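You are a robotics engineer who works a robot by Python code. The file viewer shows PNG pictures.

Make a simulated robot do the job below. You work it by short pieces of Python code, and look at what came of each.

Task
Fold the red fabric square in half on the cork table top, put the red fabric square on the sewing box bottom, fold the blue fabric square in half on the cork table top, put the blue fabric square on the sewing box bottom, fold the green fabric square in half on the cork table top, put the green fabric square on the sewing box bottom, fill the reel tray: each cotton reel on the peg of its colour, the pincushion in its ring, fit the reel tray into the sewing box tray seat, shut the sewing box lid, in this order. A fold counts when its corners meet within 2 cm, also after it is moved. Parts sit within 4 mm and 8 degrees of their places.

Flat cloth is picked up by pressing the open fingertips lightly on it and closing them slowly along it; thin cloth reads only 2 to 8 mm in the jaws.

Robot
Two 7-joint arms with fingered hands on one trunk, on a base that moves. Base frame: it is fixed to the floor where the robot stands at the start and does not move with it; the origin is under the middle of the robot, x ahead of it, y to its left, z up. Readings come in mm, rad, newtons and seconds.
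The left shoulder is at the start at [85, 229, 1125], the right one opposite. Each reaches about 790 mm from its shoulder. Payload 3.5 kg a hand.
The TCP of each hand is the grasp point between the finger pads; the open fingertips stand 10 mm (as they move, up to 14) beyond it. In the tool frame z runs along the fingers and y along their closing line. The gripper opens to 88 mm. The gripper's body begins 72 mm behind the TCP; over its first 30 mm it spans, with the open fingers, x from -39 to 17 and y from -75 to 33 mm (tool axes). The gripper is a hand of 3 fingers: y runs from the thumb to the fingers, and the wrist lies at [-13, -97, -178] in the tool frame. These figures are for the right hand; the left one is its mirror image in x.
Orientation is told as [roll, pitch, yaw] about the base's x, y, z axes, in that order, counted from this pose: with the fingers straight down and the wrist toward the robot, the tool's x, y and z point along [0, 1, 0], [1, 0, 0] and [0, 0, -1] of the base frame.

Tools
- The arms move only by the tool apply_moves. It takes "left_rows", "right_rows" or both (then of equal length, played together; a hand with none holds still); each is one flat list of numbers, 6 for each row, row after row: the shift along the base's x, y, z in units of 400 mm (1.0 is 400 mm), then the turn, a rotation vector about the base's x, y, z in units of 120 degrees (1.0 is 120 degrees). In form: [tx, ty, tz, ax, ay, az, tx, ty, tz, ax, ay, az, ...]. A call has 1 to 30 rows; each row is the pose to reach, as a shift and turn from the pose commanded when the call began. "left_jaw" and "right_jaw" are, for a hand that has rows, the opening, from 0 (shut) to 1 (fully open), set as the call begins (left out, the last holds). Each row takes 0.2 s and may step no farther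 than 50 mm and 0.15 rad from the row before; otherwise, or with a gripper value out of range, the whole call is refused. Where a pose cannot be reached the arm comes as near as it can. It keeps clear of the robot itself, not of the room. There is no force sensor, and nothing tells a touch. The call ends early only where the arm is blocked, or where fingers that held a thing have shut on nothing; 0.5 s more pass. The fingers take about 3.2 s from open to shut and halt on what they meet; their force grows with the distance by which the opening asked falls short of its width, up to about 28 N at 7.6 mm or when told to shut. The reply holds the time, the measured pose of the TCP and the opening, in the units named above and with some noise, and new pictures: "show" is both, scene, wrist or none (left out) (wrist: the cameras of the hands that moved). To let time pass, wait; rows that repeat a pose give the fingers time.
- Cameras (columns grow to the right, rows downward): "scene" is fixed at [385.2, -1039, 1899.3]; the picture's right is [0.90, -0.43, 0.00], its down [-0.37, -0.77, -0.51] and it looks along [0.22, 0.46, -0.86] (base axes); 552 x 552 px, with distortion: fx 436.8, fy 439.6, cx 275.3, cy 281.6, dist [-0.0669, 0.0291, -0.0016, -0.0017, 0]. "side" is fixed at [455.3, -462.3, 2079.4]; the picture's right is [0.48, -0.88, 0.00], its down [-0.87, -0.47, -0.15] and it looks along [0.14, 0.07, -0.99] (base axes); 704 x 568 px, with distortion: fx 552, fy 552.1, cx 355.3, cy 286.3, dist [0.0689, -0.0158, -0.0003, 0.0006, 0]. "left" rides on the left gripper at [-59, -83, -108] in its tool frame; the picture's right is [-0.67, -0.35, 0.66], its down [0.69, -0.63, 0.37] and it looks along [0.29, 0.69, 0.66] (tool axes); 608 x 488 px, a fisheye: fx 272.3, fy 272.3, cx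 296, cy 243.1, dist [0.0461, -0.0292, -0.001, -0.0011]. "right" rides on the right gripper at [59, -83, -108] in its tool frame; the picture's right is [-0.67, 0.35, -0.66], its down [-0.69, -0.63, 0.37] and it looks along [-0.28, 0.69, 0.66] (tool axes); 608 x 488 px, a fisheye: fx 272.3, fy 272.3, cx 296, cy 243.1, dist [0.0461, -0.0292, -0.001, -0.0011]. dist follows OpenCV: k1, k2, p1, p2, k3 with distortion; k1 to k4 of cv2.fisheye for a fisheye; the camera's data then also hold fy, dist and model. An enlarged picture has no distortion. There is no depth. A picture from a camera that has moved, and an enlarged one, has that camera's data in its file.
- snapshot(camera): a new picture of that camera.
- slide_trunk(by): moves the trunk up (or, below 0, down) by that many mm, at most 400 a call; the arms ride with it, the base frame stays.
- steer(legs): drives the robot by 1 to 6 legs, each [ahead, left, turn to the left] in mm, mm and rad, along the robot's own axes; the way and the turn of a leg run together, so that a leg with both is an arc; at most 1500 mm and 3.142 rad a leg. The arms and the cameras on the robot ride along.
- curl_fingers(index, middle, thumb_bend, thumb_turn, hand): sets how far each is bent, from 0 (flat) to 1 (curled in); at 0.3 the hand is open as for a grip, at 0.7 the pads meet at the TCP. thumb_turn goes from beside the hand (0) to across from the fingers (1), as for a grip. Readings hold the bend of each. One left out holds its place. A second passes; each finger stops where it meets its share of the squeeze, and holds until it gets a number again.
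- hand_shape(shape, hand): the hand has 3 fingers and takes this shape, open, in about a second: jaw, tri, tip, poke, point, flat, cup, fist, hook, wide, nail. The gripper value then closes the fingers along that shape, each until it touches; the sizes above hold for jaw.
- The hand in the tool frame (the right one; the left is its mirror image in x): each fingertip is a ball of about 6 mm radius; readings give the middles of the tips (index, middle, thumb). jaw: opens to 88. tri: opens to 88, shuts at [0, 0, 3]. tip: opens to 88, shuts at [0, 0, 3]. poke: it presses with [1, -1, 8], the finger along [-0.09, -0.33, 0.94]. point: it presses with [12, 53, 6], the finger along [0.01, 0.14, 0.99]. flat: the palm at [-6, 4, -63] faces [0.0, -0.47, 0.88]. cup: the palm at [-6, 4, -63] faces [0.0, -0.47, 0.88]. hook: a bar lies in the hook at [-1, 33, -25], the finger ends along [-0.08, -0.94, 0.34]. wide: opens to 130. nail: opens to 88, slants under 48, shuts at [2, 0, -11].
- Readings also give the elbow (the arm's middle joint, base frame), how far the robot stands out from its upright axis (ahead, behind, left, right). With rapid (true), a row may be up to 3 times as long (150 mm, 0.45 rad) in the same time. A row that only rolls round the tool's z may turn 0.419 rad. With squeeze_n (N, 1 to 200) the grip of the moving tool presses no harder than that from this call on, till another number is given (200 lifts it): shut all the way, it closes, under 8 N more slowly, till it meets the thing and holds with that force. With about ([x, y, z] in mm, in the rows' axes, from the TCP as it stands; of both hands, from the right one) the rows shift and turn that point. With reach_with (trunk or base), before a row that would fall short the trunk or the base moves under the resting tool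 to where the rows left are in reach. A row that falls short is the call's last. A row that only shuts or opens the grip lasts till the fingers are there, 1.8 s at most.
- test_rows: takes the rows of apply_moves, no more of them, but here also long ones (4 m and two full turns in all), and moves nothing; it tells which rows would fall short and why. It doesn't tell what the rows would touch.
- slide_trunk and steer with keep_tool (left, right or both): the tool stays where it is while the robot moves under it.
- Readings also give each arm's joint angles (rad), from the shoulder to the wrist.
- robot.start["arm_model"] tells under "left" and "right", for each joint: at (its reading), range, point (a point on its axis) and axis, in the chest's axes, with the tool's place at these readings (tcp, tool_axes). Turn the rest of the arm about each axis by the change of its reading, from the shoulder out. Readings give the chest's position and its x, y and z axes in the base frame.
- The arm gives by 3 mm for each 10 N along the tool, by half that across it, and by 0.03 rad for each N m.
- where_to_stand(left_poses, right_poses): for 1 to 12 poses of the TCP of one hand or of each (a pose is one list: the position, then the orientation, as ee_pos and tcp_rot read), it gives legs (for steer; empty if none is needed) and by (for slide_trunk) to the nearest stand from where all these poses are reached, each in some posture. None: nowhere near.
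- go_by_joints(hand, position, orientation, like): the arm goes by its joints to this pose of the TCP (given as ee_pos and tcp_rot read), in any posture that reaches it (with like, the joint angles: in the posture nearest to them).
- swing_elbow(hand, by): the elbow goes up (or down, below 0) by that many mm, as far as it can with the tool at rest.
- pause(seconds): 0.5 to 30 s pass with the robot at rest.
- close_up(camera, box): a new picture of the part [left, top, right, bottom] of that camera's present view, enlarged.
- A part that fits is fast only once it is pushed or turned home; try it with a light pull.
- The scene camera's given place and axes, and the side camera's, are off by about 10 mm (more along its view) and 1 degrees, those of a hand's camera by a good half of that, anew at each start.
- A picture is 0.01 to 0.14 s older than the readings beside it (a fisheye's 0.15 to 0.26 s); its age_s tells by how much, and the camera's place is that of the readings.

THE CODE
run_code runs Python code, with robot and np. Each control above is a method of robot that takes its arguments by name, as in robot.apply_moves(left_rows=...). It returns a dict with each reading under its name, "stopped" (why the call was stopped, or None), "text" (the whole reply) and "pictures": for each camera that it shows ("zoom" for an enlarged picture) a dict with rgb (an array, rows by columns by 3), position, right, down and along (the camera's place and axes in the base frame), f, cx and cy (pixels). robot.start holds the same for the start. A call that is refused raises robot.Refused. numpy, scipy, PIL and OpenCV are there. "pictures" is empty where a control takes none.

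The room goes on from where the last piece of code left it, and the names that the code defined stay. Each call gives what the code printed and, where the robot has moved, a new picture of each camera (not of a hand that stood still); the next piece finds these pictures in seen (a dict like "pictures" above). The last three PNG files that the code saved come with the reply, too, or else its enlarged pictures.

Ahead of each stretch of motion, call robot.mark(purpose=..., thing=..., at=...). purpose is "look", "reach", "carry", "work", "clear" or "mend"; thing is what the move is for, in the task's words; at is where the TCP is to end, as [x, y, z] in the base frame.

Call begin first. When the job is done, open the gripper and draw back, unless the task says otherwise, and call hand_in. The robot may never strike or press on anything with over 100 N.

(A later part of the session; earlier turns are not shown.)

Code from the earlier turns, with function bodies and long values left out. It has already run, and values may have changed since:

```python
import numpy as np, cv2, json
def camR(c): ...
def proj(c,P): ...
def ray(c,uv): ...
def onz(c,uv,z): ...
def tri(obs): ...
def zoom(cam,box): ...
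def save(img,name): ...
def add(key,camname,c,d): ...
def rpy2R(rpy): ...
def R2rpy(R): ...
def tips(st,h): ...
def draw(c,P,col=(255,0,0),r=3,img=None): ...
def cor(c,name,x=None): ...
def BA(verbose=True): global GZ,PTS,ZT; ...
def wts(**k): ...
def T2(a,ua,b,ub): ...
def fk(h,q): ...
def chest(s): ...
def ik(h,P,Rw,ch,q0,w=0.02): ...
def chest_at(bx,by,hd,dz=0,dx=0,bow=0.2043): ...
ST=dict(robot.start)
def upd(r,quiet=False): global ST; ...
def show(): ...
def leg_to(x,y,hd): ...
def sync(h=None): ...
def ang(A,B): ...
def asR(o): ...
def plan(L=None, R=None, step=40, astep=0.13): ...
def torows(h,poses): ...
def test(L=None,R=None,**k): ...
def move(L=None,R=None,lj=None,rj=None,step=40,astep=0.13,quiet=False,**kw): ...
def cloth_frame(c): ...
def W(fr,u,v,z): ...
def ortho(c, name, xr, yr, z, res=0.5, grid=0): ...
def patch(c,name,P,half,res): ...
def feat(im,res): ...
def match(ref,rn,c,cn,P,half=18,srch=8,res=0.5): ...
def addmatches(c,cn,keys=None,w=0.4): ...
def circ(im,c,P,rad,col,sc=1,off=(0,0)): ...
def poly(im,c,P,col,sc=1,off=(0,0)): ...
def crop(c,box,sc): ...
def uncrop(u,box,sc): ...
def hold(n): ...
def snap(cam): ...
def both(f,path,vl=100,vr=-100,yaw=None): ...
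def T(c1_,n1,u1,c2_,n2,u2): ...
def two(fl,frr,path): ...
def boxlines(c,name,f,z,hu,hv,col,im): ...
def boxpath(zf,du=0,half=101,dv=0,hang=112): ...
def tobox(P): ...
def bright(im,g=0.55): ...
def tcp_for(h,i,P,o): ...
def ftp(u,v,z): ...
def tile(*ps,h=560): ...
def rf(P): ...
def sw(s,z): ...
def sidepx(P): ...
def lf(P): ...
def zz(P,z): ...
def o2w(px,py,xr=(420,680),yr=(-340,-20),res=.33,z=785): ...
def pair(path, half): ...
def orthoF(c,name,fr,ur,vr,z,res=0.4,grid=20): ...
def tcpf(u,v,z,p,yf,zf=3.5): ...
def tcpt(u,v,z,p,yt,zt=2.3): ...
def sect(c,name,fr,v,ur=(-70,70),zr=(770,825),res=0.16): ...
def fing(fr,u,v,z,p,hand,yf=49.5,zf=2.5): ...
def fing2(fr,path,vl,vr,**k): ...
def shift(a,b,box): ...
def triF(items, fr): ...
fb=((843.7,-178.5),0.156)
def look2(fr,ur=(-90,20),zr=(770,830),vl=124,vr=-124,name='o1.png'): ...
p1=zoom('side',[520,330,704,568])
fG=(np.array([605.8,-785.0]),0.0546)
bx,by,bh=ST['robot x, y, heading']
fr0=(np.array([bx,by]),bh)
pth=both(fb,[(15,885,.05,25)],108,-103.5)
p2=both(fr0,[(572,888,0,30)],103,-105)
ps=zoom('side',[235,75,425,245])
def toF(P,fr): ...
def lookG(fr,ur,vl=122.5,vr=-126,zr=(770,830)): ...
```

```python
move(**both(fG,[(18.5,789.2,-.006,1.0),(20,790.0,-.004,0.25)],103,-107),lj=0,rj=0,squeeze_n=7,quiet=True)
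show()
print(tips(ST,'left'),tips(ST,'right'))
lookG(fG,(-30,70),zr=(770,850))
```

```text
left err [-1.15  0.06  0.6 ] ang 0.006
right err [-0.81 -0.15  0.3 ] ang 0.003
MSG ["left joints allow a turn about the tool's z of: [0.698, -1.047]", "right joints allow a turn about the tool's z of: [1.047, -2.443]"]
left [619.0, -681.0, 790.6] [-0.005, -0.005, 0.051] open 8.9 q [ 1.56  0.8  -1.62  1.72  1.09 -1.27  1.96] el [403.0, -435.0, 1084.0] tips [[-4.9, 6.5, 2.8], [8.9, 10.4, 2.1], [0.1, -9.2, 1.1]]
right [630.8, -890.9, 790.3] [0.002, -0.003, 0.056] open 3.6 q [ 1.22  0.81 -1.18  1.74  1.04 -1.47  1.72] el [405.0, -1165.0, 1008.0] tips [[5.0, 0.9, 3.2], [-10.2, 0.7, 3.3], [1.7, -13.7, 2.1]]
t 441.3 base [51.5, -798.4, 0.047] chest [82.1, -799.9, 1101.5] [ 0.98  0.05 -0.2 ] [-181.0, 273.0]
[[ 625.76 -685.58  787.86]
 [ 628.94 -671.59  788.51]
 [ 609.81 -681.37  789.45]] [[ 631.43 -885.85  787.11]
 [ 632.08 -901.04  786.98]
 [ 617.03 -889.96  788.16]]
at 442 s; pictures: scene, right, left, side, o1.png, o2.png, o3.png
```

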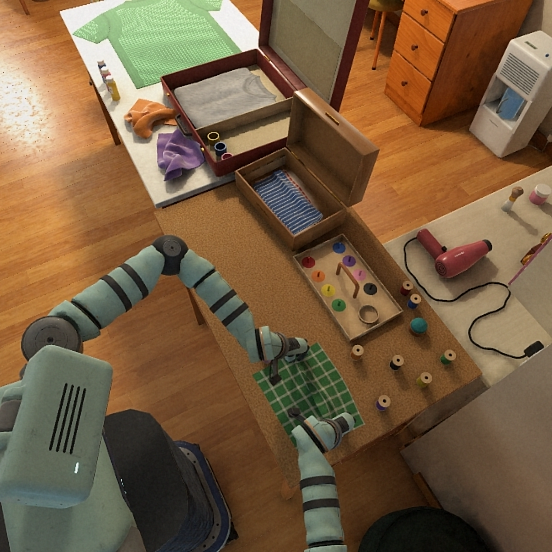

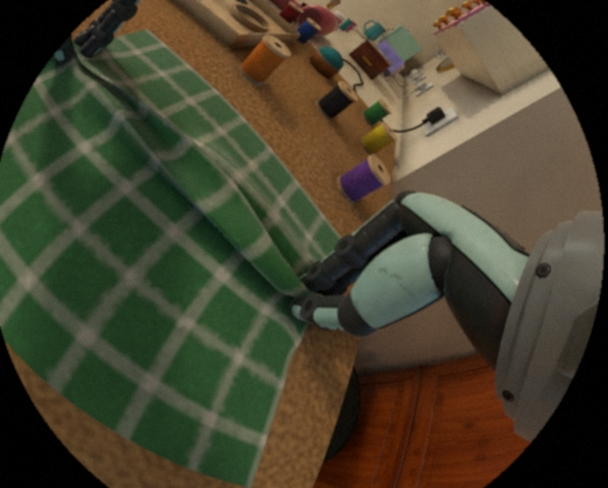

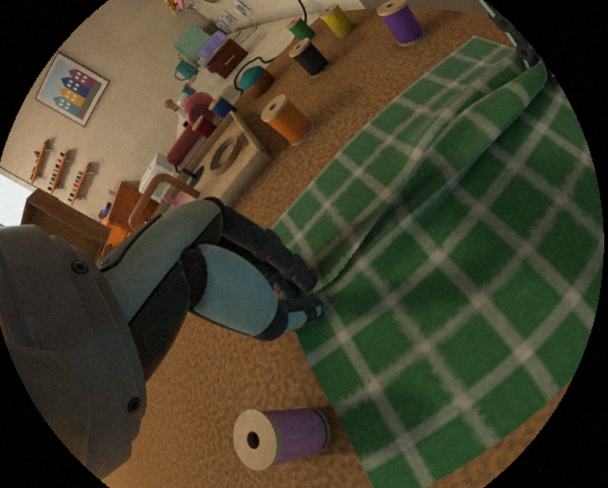

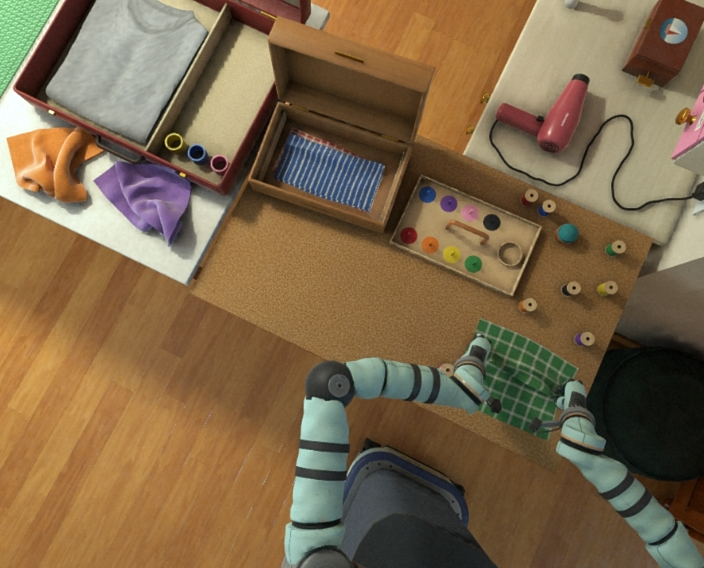

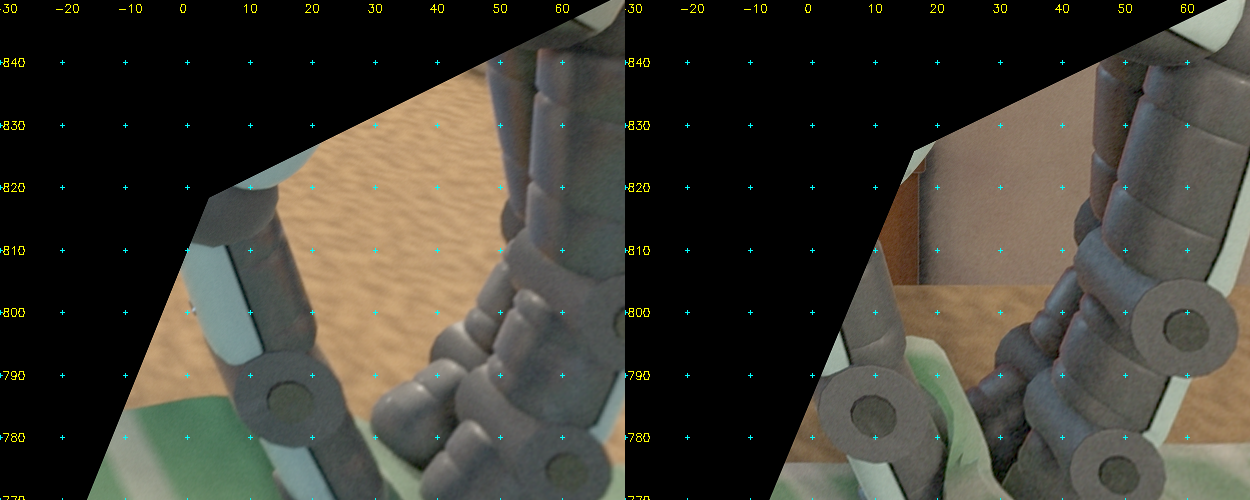

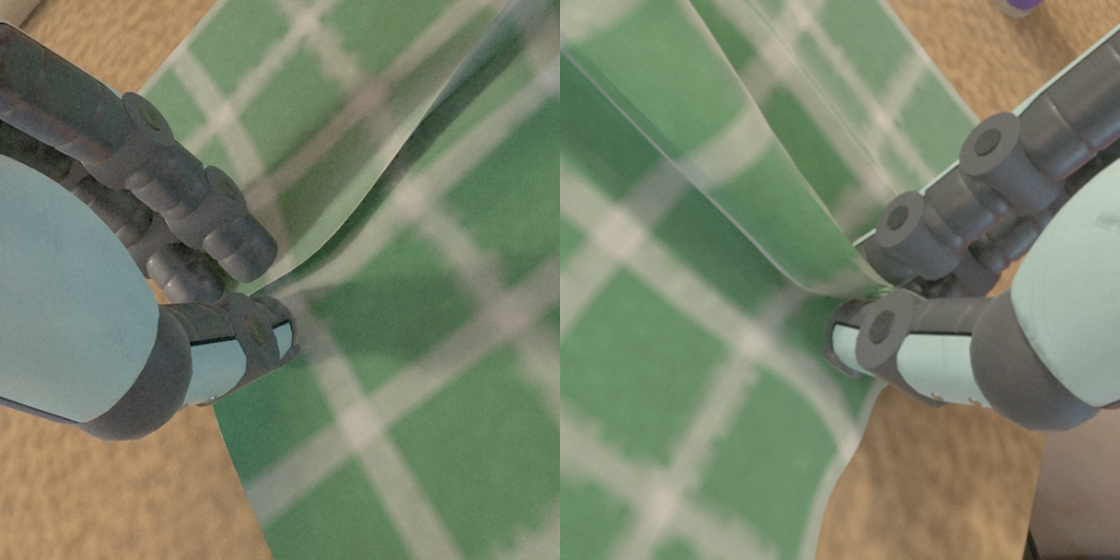

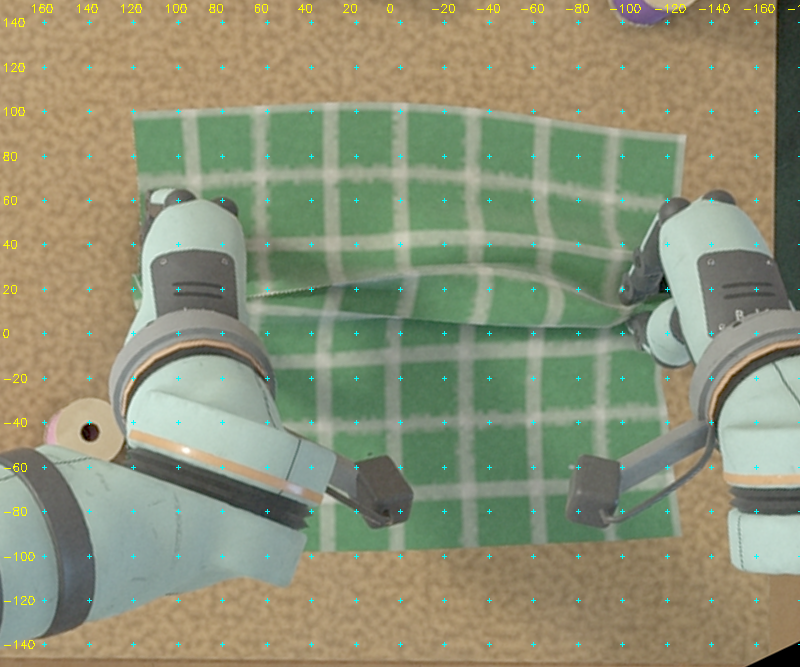

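```python
p1=zoom('left',[270,255,350,335]); p2=zoom('right',[40,10,130,100]); p3=zoom('scene',[270,325,325,380])
save(tile(p1,p2,p3),'o1.png')
r=upd(robot.pause(seconds=0.5),quiet=True) if False else None
print(ST['left_bend'],ST['right_bend'])
```

```text
[0.69, 0.67, 0.66, 1.0] [0.71, 0.72, 0.62, 1.0]
at 442 s; pictures: o1.png
```

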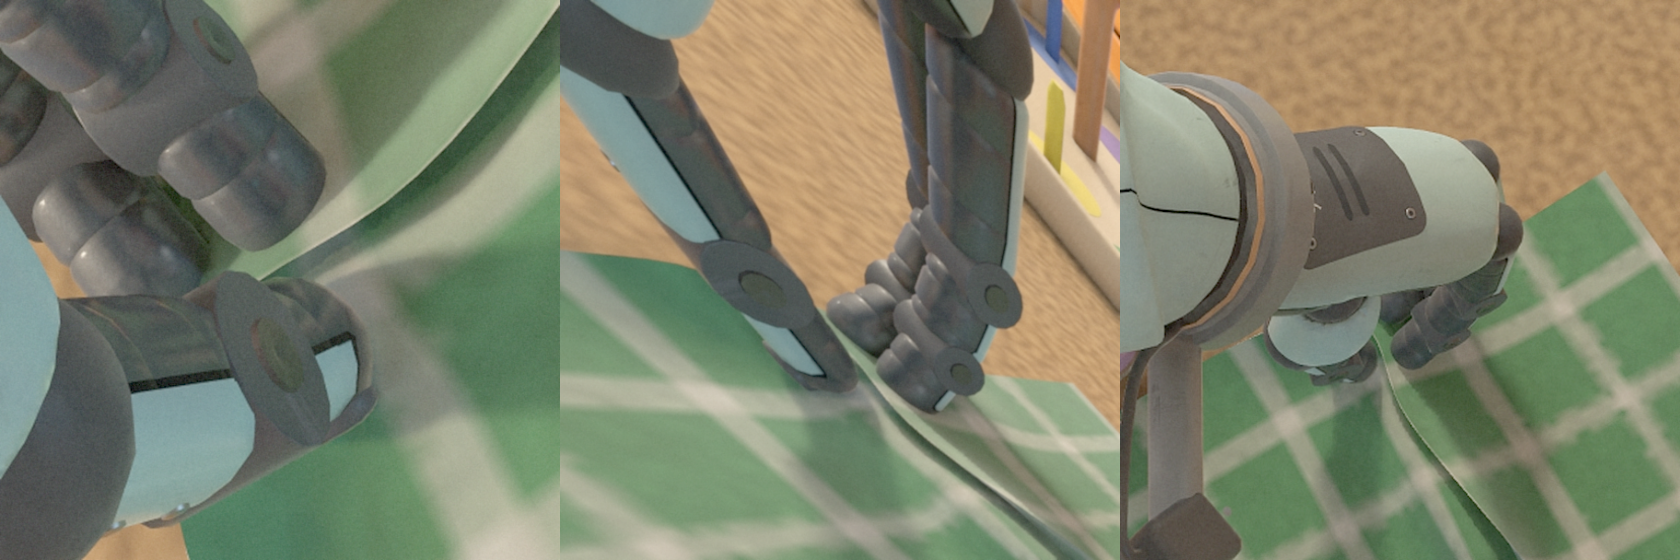

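```python
robot.mark(purpose="mend", thing="green fabric square", at=[float(x) for x in W(fG,33,103,790)])
move(L=[(W(fG,20,103,789.8),[0,0,fG[1]],0.04)],lj=.38,quiet=True)
print(tips(ST,'left'))
def lookL(fr,ur,v=121):
    p1=zoom('left',[240,225,370,355]); p2=zoom('right',[10,0,150,130]); 
    save(np.hstack([tile(p1,p2),cv2.resize(sect(p2,'right',fr,v,ur=ur,zr=(770,830),res=0.16),None,fx=1,fy=1)[:560].copy() if False else np.zeros((560,1,3))]),'o1.png')
    save(sect(p2,'right',fr,v,ur=ur,zr=(770,830),res=0.16),'o2.png')
lookL(fG,(-20,70))
```

```text
left err [-0.35  0.46  0.6 ] ang 0.004
MSG ["left joints allow a turn about the tool's z of: [0.698, -1.047]"]
[[ 642.2  -683.96  786.5 ]
 [ 641.21 -670.4   787.4 ]
 [ 596.73 -681.78  787.4 ]]
at 445 s; pictures: scene, left, side, o1.png, o2.png
```

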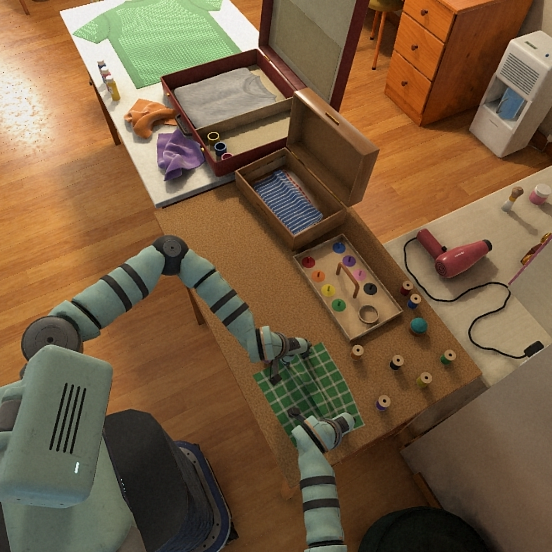

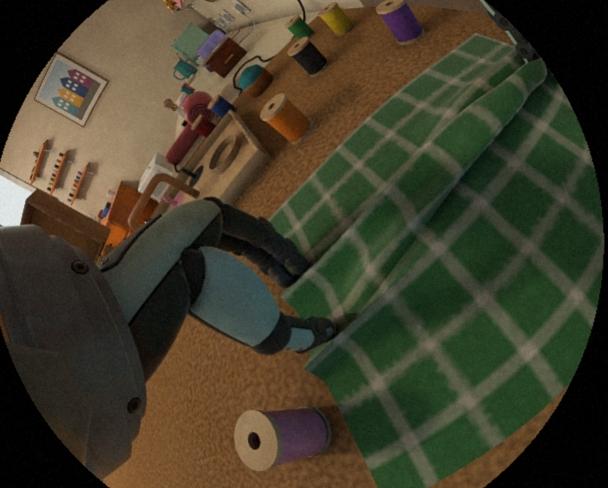

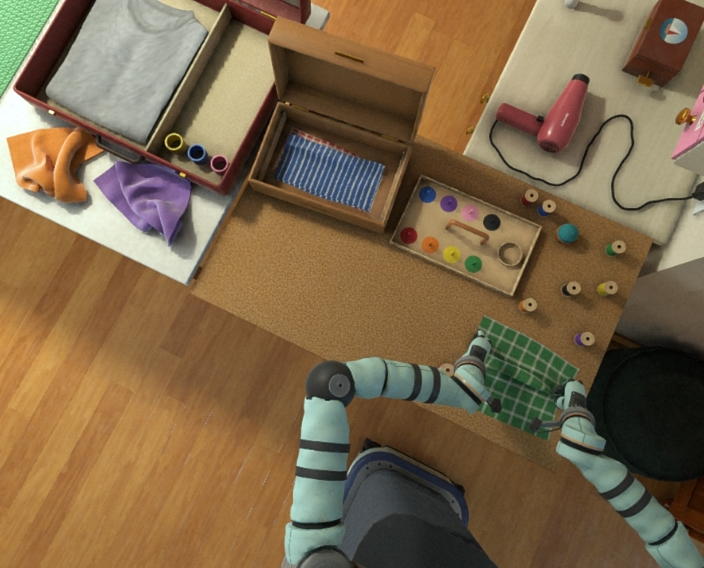

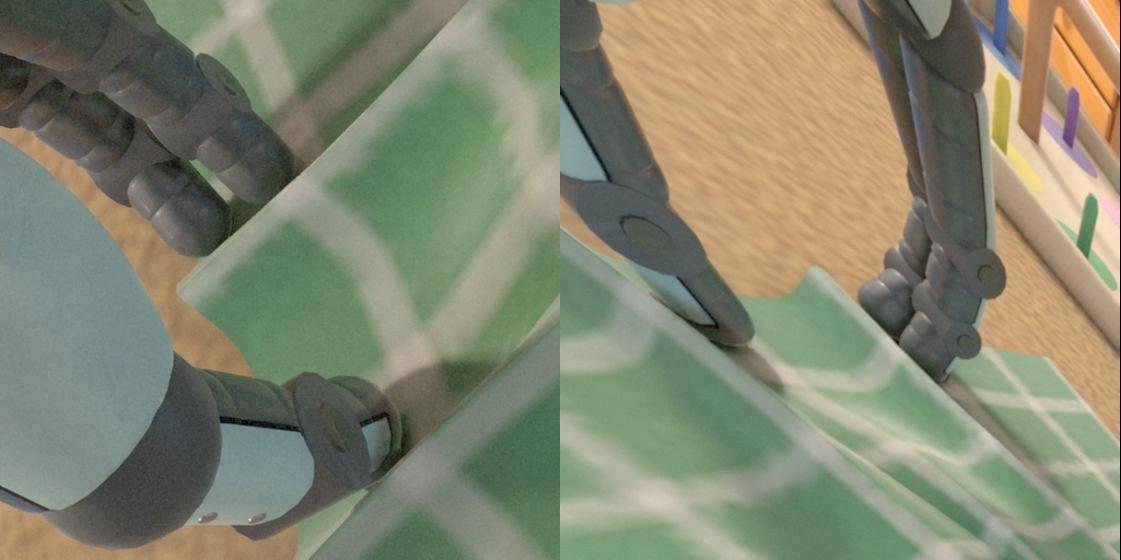

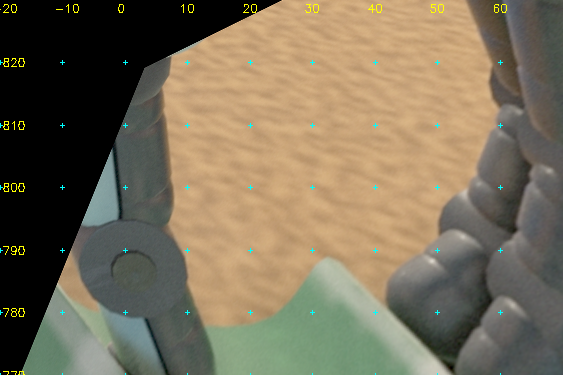

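```python
move(L=[(W(fG,34,103,790.0),[0,0,fG[1]],2.0)],lj=0,squeeze_n=7,quiet=True)
show(); print(tips(ST,'left'))
lookL(fG,(-20,70))
```

```text
left err [-0.63  0.2   1.2 ] ang 0.005
MSG ["left joints allow a turn about the tool's z of: [0.698, -1.571]"]
left [633.5, -680.1, 791.2] [0.0, 0.003, 0.051] open 0.0 q [ 1.56  0.78 -1.61  1.65  1.12 -1.24  1.89] el [406.0, -441.0, 1084.0] tips [[-5.4, 1.3, 3.1], [9.8, 1.1, 4.5], [0.0, -9.4, 3.4]]
right [630.9, -891.0, 790.8] [0.002, -0.003, 0.056] open 0.0 q [ 1.22  0.81 -1.18  1.74  1.04 -1.47  1.72] el [405.0, -1165.0, 1008.0] tips [[5.8, -2.4, 1.6], [-8.8, -1.8, 2.9], [1.7, -13.7, 2.1]]
t 446.7 base [51.5, -798.4, 0.047] chest [81.8, -800.0, 1101.5] [ 0.98  0.05 -0.2 ] [-181.0, 273.0]
[[ 635.06 -685.43  788.1 ]
 [ 634.09 -670.26  786.7 ]
 [ 624.1  -680.58  787.83]]
at 447 s; pictures: scene, left, side, o1.png, o2.png
```

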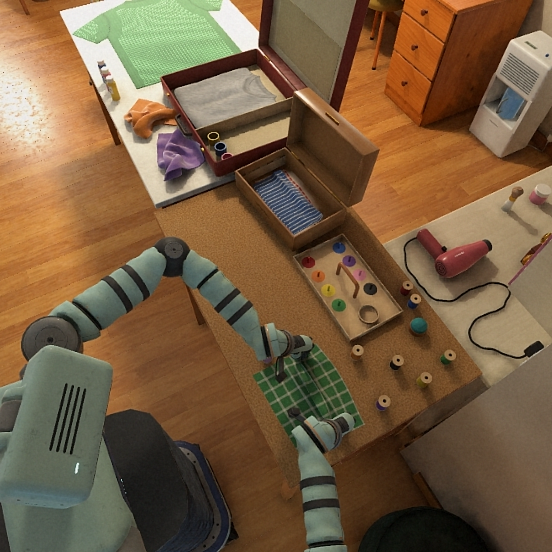

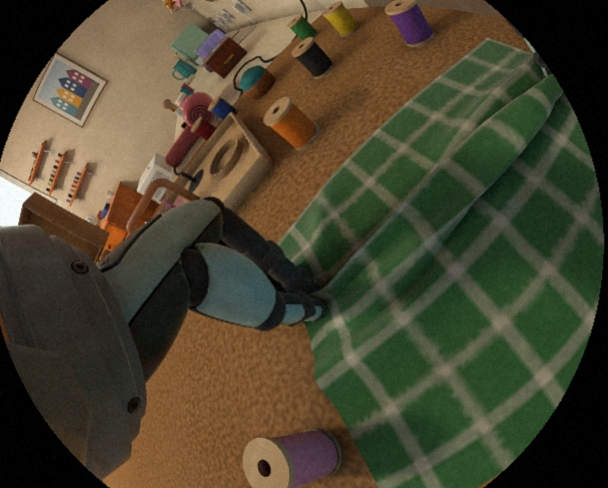

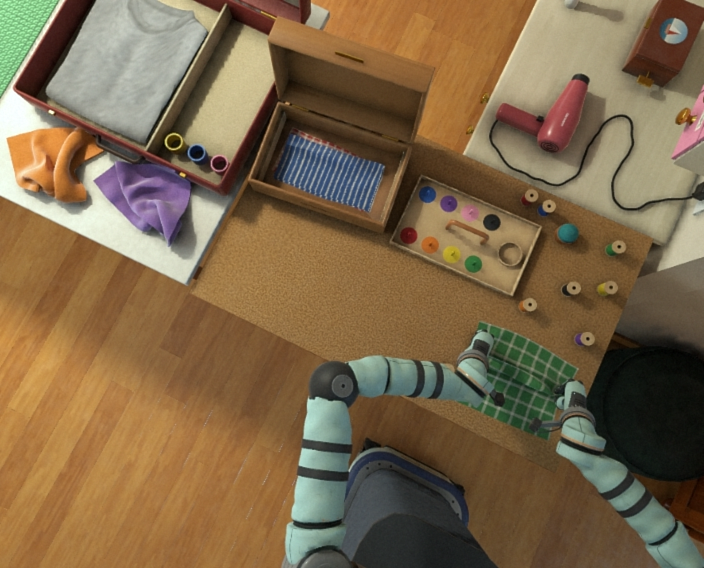

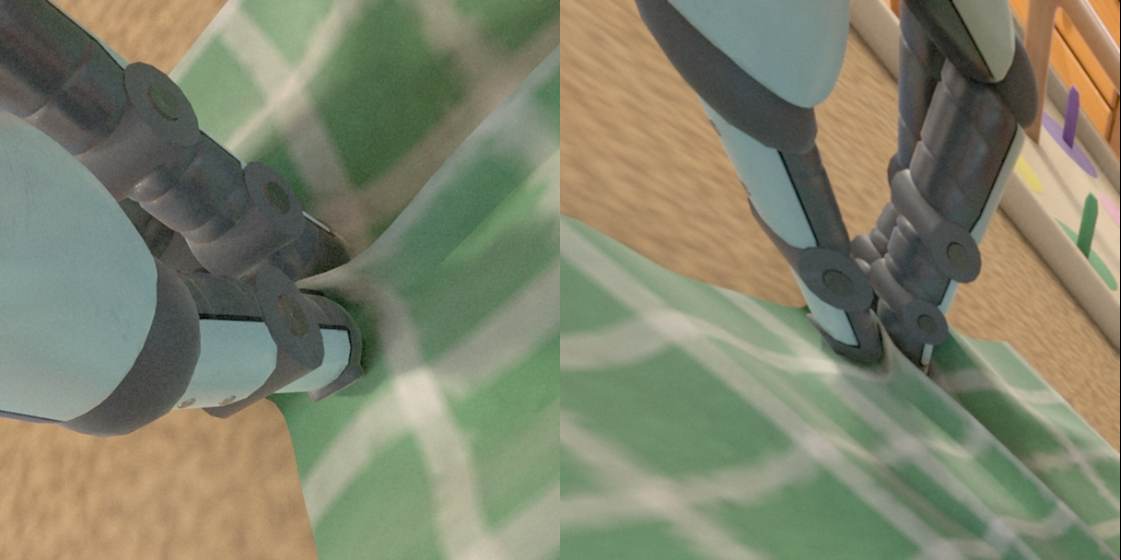

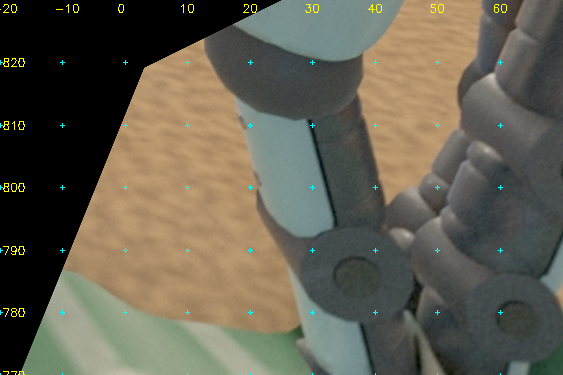

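```python
robot.mark(purpose="work", thing="green fabric square", at=[float(x) for x in W(fG,34,0,950)])
th=fG[1]
move(L=[(W(fG,34,103,803),[0,0,th],6),(W(fG,34,102,840),[0,0,th],12),(W(fG,34,101,950),[0,0,th],20)],
     R=[(W(fG,22,-107,803),[0,0,th],6),(W(fG,28,-107,840),[0,0,th],12),(W(fG,34,-107,950),[0,0,th],20)],quiet=True)
p5=zoom('scene',[230,310,400,480]); p6=zoom('side',[430,300,630,470])
save(tile(p5,p6),'o2.png')
```

```text
left err [ 0.46 -0.   -0.8 ] ang 0.005
right err [ 0.91  0.09 -1.  ] ang 0.004
MSG ["left joints allow a turn about the tool's z of: [2.443, -1.571]", "right joints allow a turn about the tool's z of: [1.571, -2.443]"]
at 451 s; pictures: scene, right, left, side, o2.png
```

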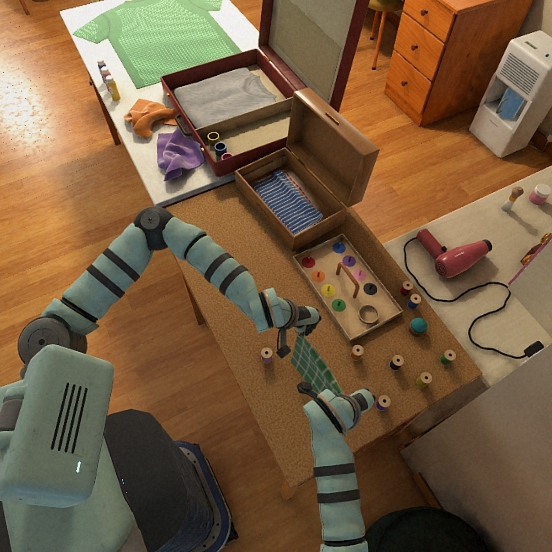

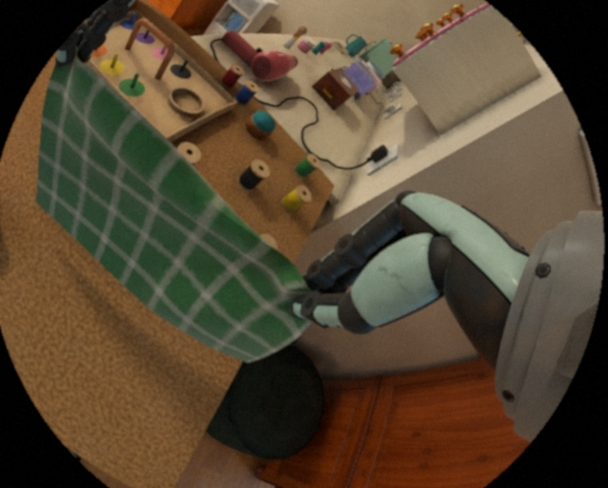

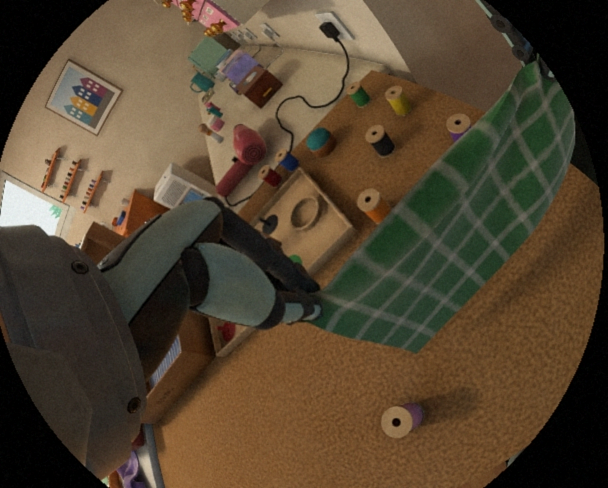

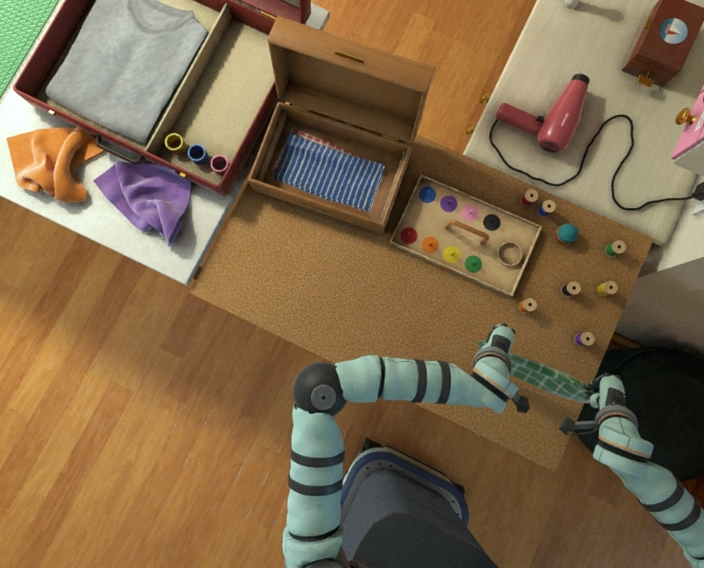

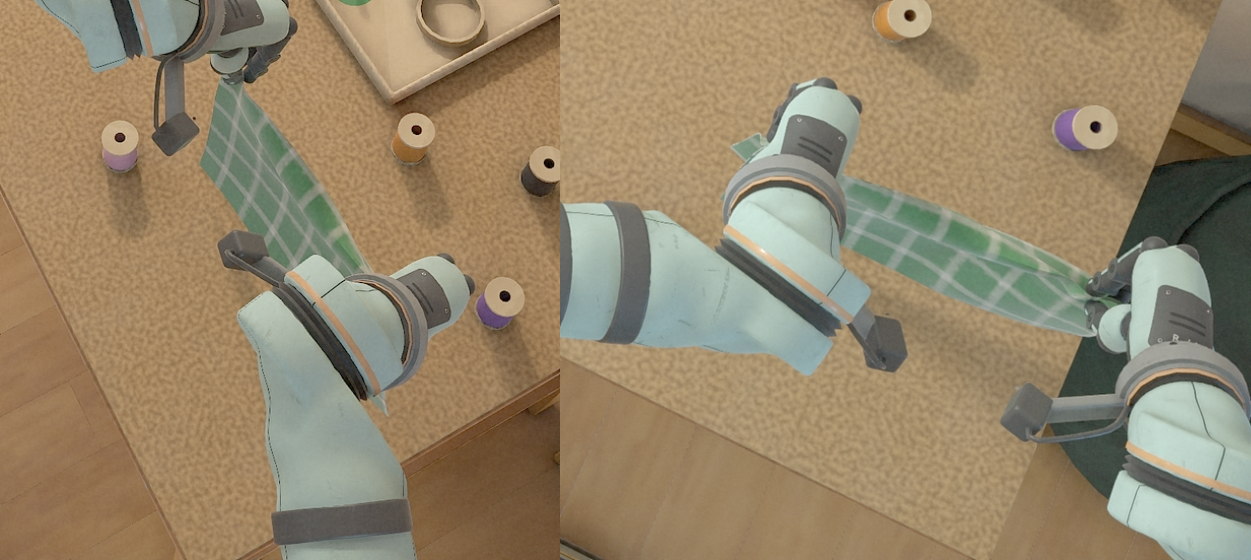

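```python
l=cor(seen['left'],'left'); r_=cor(seen['right'],'right')
P,res=tri([(l,(417,352)),(r_,(37,203))]); print('near ply L corner',toF(P,fG),res)
P,res=tri([(l,(573,158)),(r_,(249,362))]); print('near ply R corner',toF(P,fG),res)
upd(robot.steer(legs=[leg_to(50,-462,0.047)])); sync()
p5=zoom('scene',[190,215,350,375]); p6=zoom('side',[310,240,490,400])
save(tile(p5,p6),'o2.png')
```

```text
near ply L corner [  3.5 101.1 791.4] [0.36 0.36]
near ply R corner [  25.6 -163.6  801.2] [5.32 5.32]
left [630.6, -340.2, 949.1] [0.0, 0.004, 0.061] open 0.0 q [ 1.84  0.92 -1.51  1.77  1.52 -1.43  1.8 ] el [387.0, -89.0, 1177.0] tips [[-4.0, 2.4, 3.0], [10.0, 0.1, 3.7], [0.9, -8.3, 4.1]]
right [644.5, -548.3, 949.5] [0.0, -0.005, 0.065] open 0.0 q [ 1.49  0.91 -1.05  1.79  1.47 -1.73  1.71] el [424.0, -827.0, 1095.0] tips [[4.9, -1.9, 1.7], [-8.3, -3.5, 1.7], [0.7, -13.1, 2.0]]
t 453.9 base [48.5, -462.1, 0.053] chest [81.0, -463.4, 1101.4] [ 0.98  0.06 -0.2 ] [-181.0, 273.0]
at 454 s; pictures: scene, right, left, side, o2.png
```

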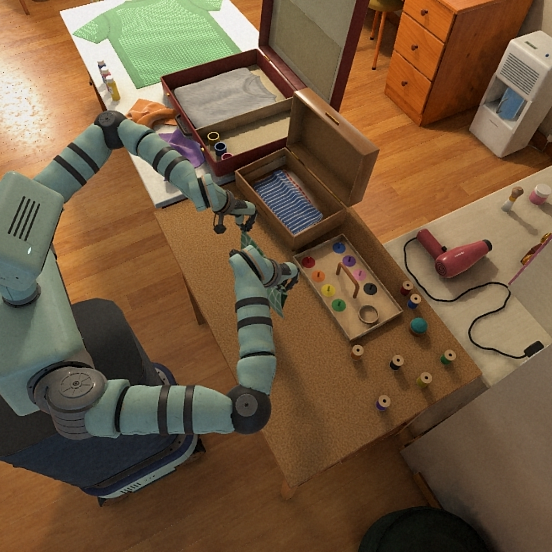

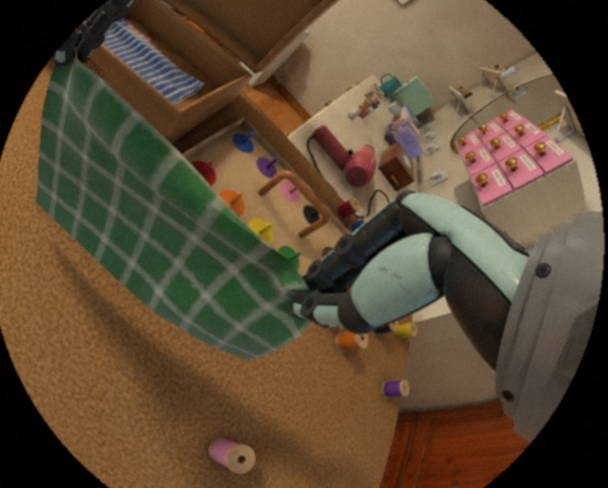

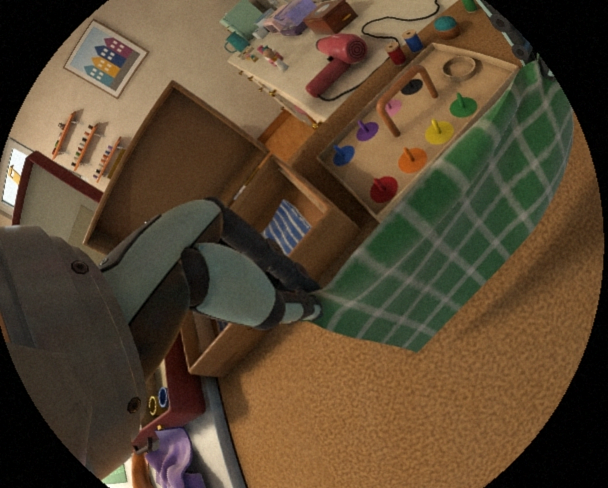

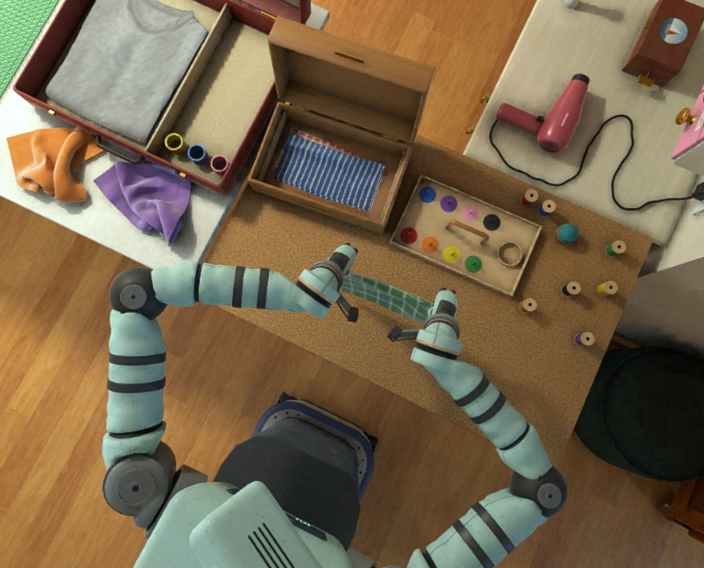

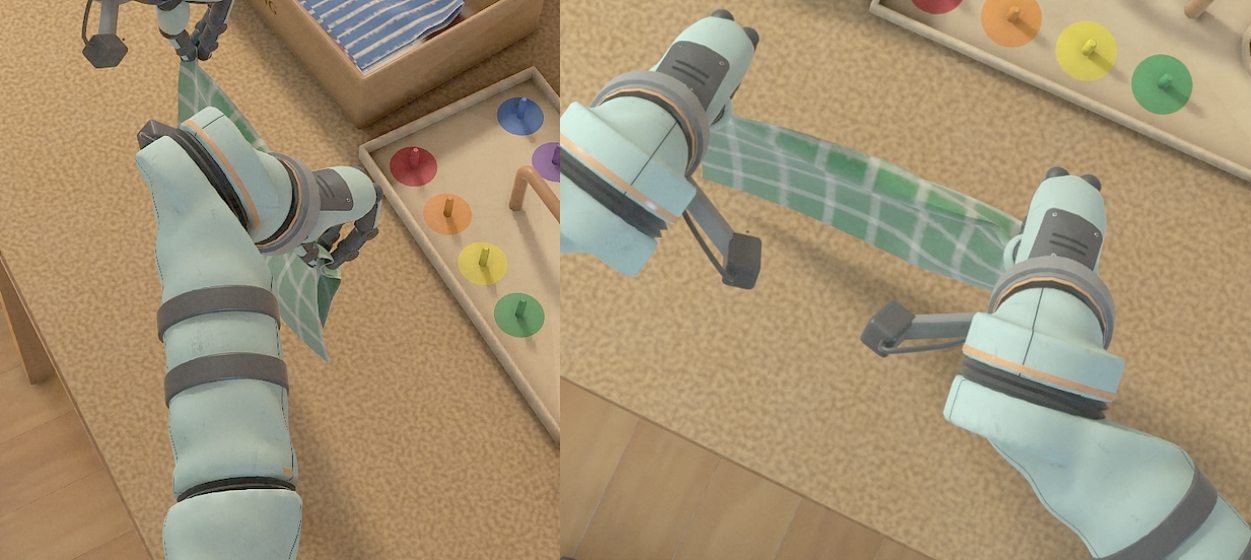

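```python
fH=(np.array([637.5,-440.0]),0.06)
robot.mark(purpose="work", thing="green fabric square", at=[float(x) for x in W(fH,-112,0,796)])
def skew(fr,path,vl,vr):
    return dict(L=[(W(fr,u-k,vl,z),[0,p,fr[1]],s) for u,z,p,k,s in path],R=[(W(fr,u+k,vr,z),[0,p,fr[1]],s) for u,z,p,k,s in path])
pth=skew(fH,[(78,946,0,0,22),(80,936,0,0,10),(68,930,0,0,12),(25,921,0,2,15),(-20,890,0,5,16),(-62,845,0,8,16)],104,-104)
move(**pth,quiet=True)
p5=zoom('scene',[180,215,340,375]); p6=zoom('side',[310,240,490,400])
save(tile(p5,p6),'o2.png')
```

```text
left err [ 0.01 -0.92  0.  ] ang 0.004
right err [ 1.17 -0.35  0.  ] ang 0.005
MSG ["left joints allow a turn about the tool's z of: [0.873, -1.396]", "right joints allow a turn about the tool's z of: [0.873, -2.967]"]
at 459 s; pictures: scene, right, left, side, o2.png
```

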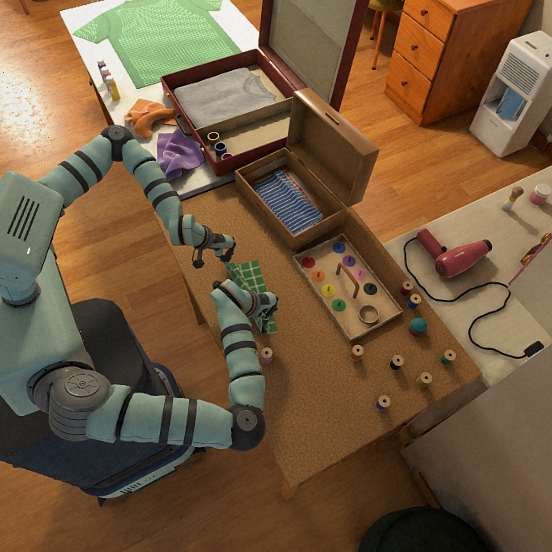

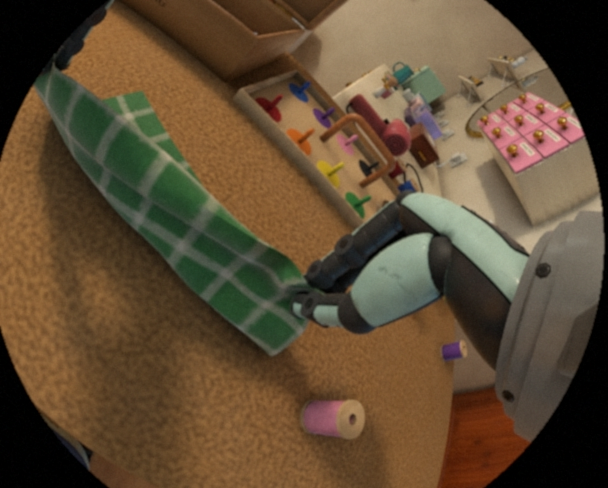

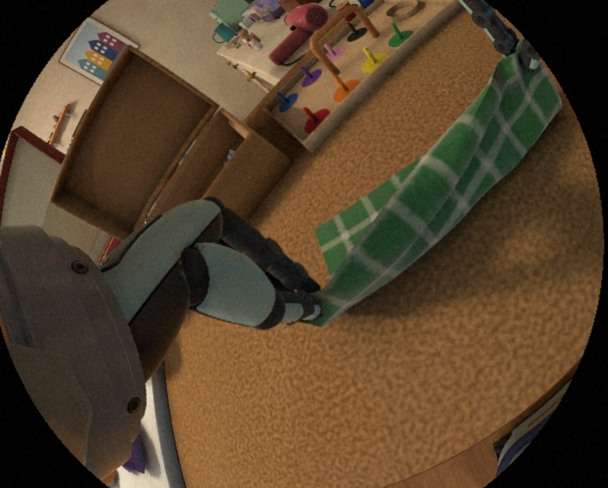

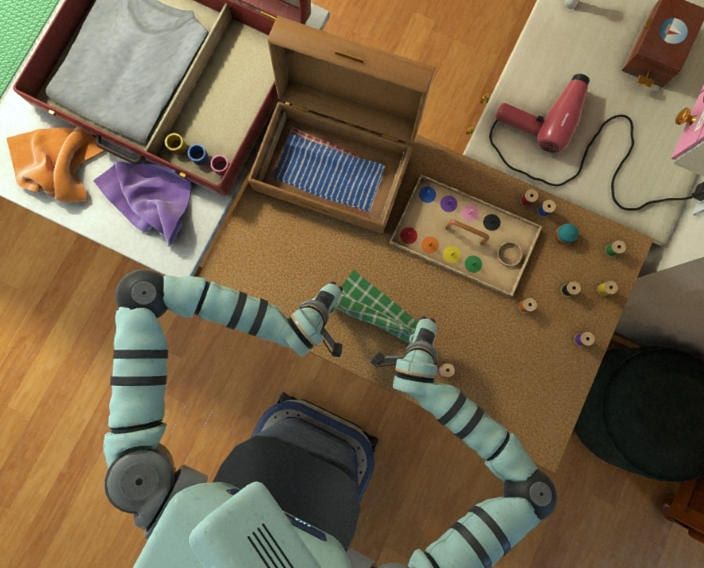

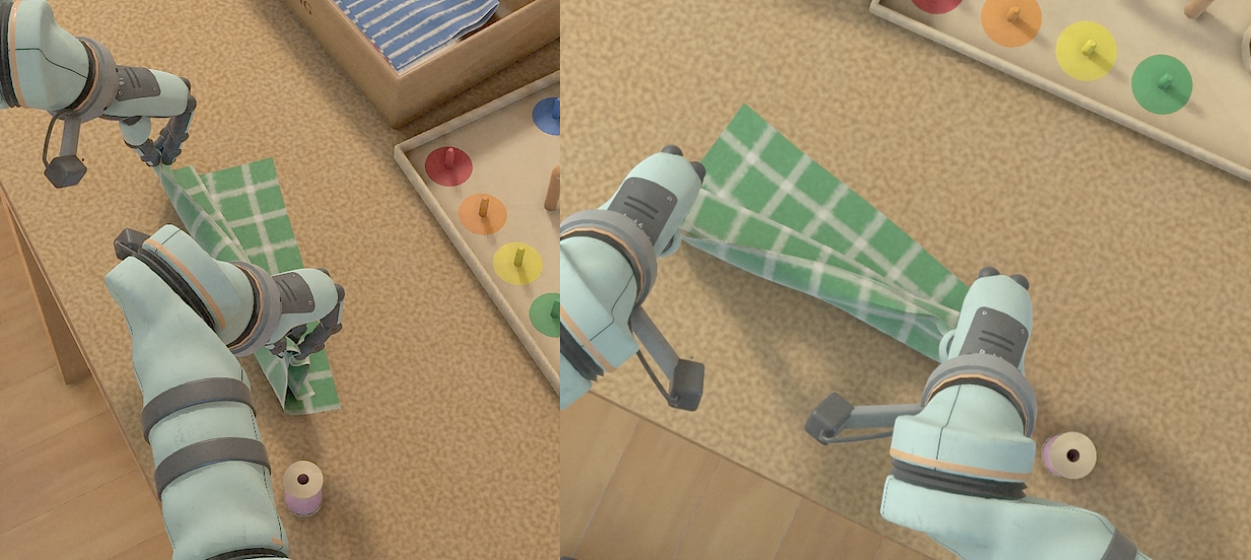

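```python
save(np.hstack([orthoF(p6,'side',fH,(-150,100),(-210,170),780,0.5),orthoF(p5,'scene',fH,(-150,100),(-210,170),780,0.5)]),'o1.png')
p7=zoom('scene',[235,285,290,340]); p8=zoom('right',[220,240,340,370]); p9=zoom('left',[470,20,590,140])
save(tile(p7,p8,p9),'o2.png')
```

```text
at 459 s; pictures: o1.png, o2.png
```

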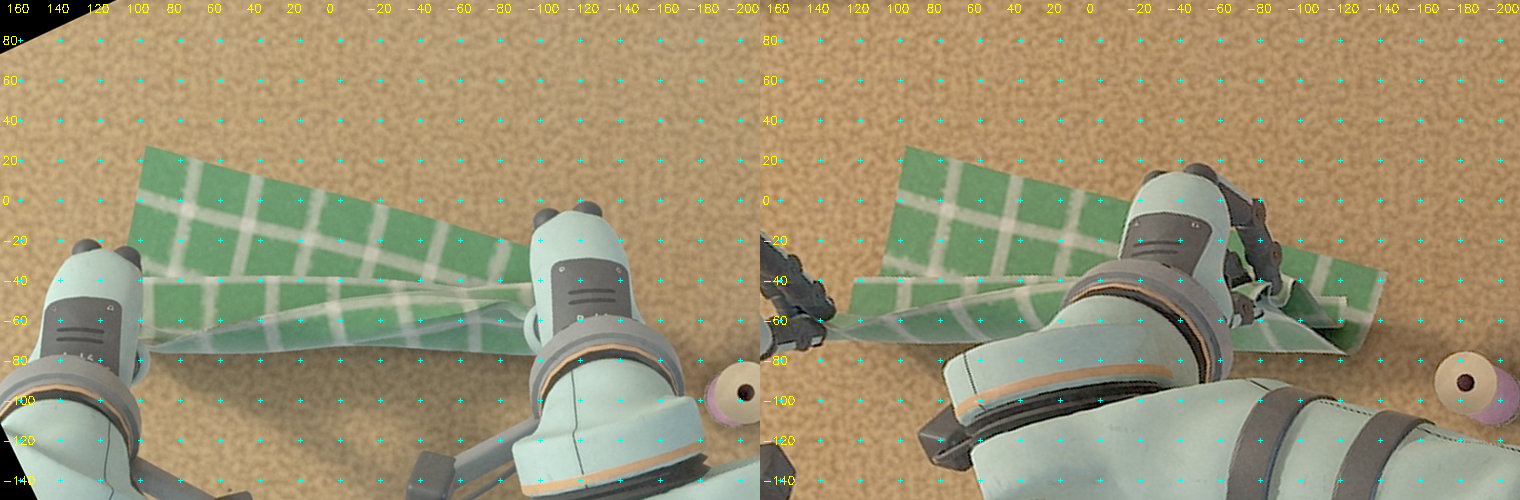

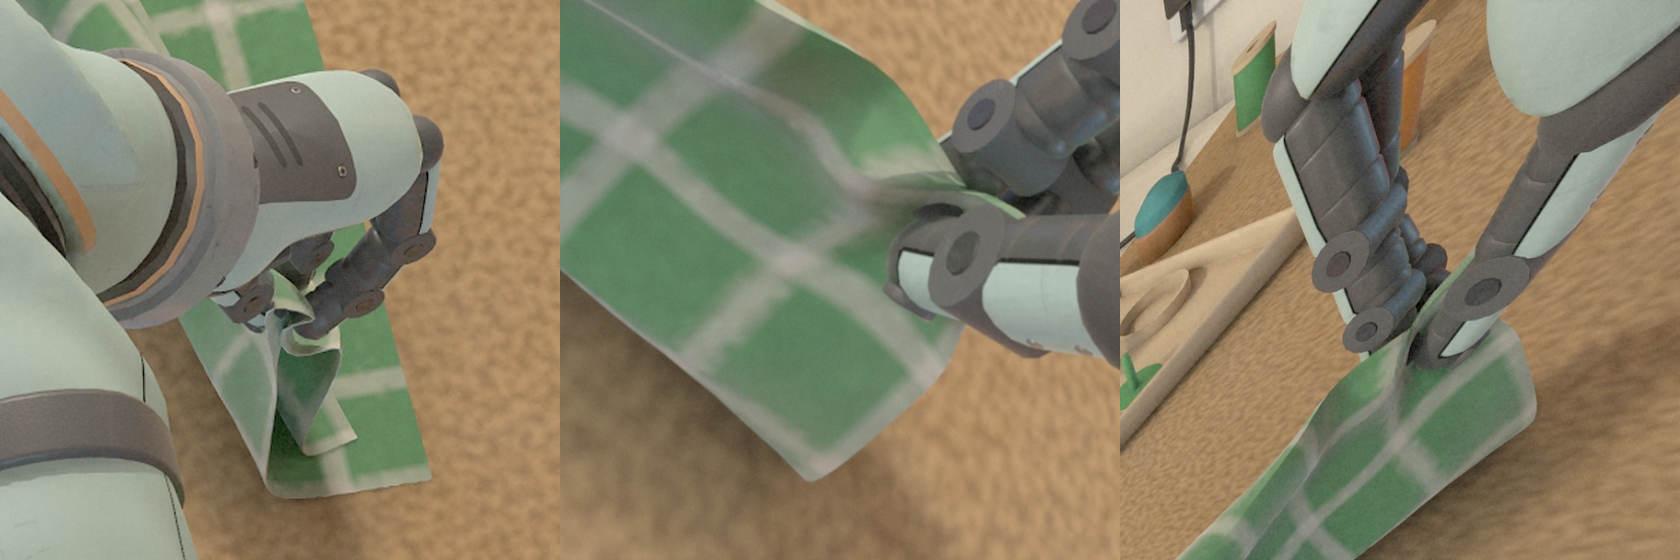

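```python
move(L=[(W(fH,-100,110,812),[0,0,0.0],14),(W(fH,-120,114,796),[0,0,-0.05],9)],
     R=[(W(fH,-115,-99,812),[0,0,0.0],14),(W(fH,-140,-95,796),[0,0,-0.05],9)],quiet=True)
def lookH(z=781,ur=(-190,70),vr=(-190,170),fr=None):
    fr=fH if fr is None else fr
    p5=zoom('scene',[180,215,340,375]); p6=zoom('side',[300,245,470,400])
    save(np.hstack([orthoF(p6,'side',fr,ur,vr,z,0.45),orthoF(p5,'scene',fr,ur,vr,z,0.45)]),'o1.png')
    return p5,p6
lookH()
```

```text
left err [-0.48 -0.3   0.1 ] ang 0.002
right err [ 1.35 -0.78  0.5 ] ang 0.002
MSG ["left joints allow a turn about the tool's z of: [1.047, -0.698]", "right joints allow a turn about the tool's z of: [0.349, -5.585]"]
at 461 s; pictures: scene, right, left, side, o1.png
```

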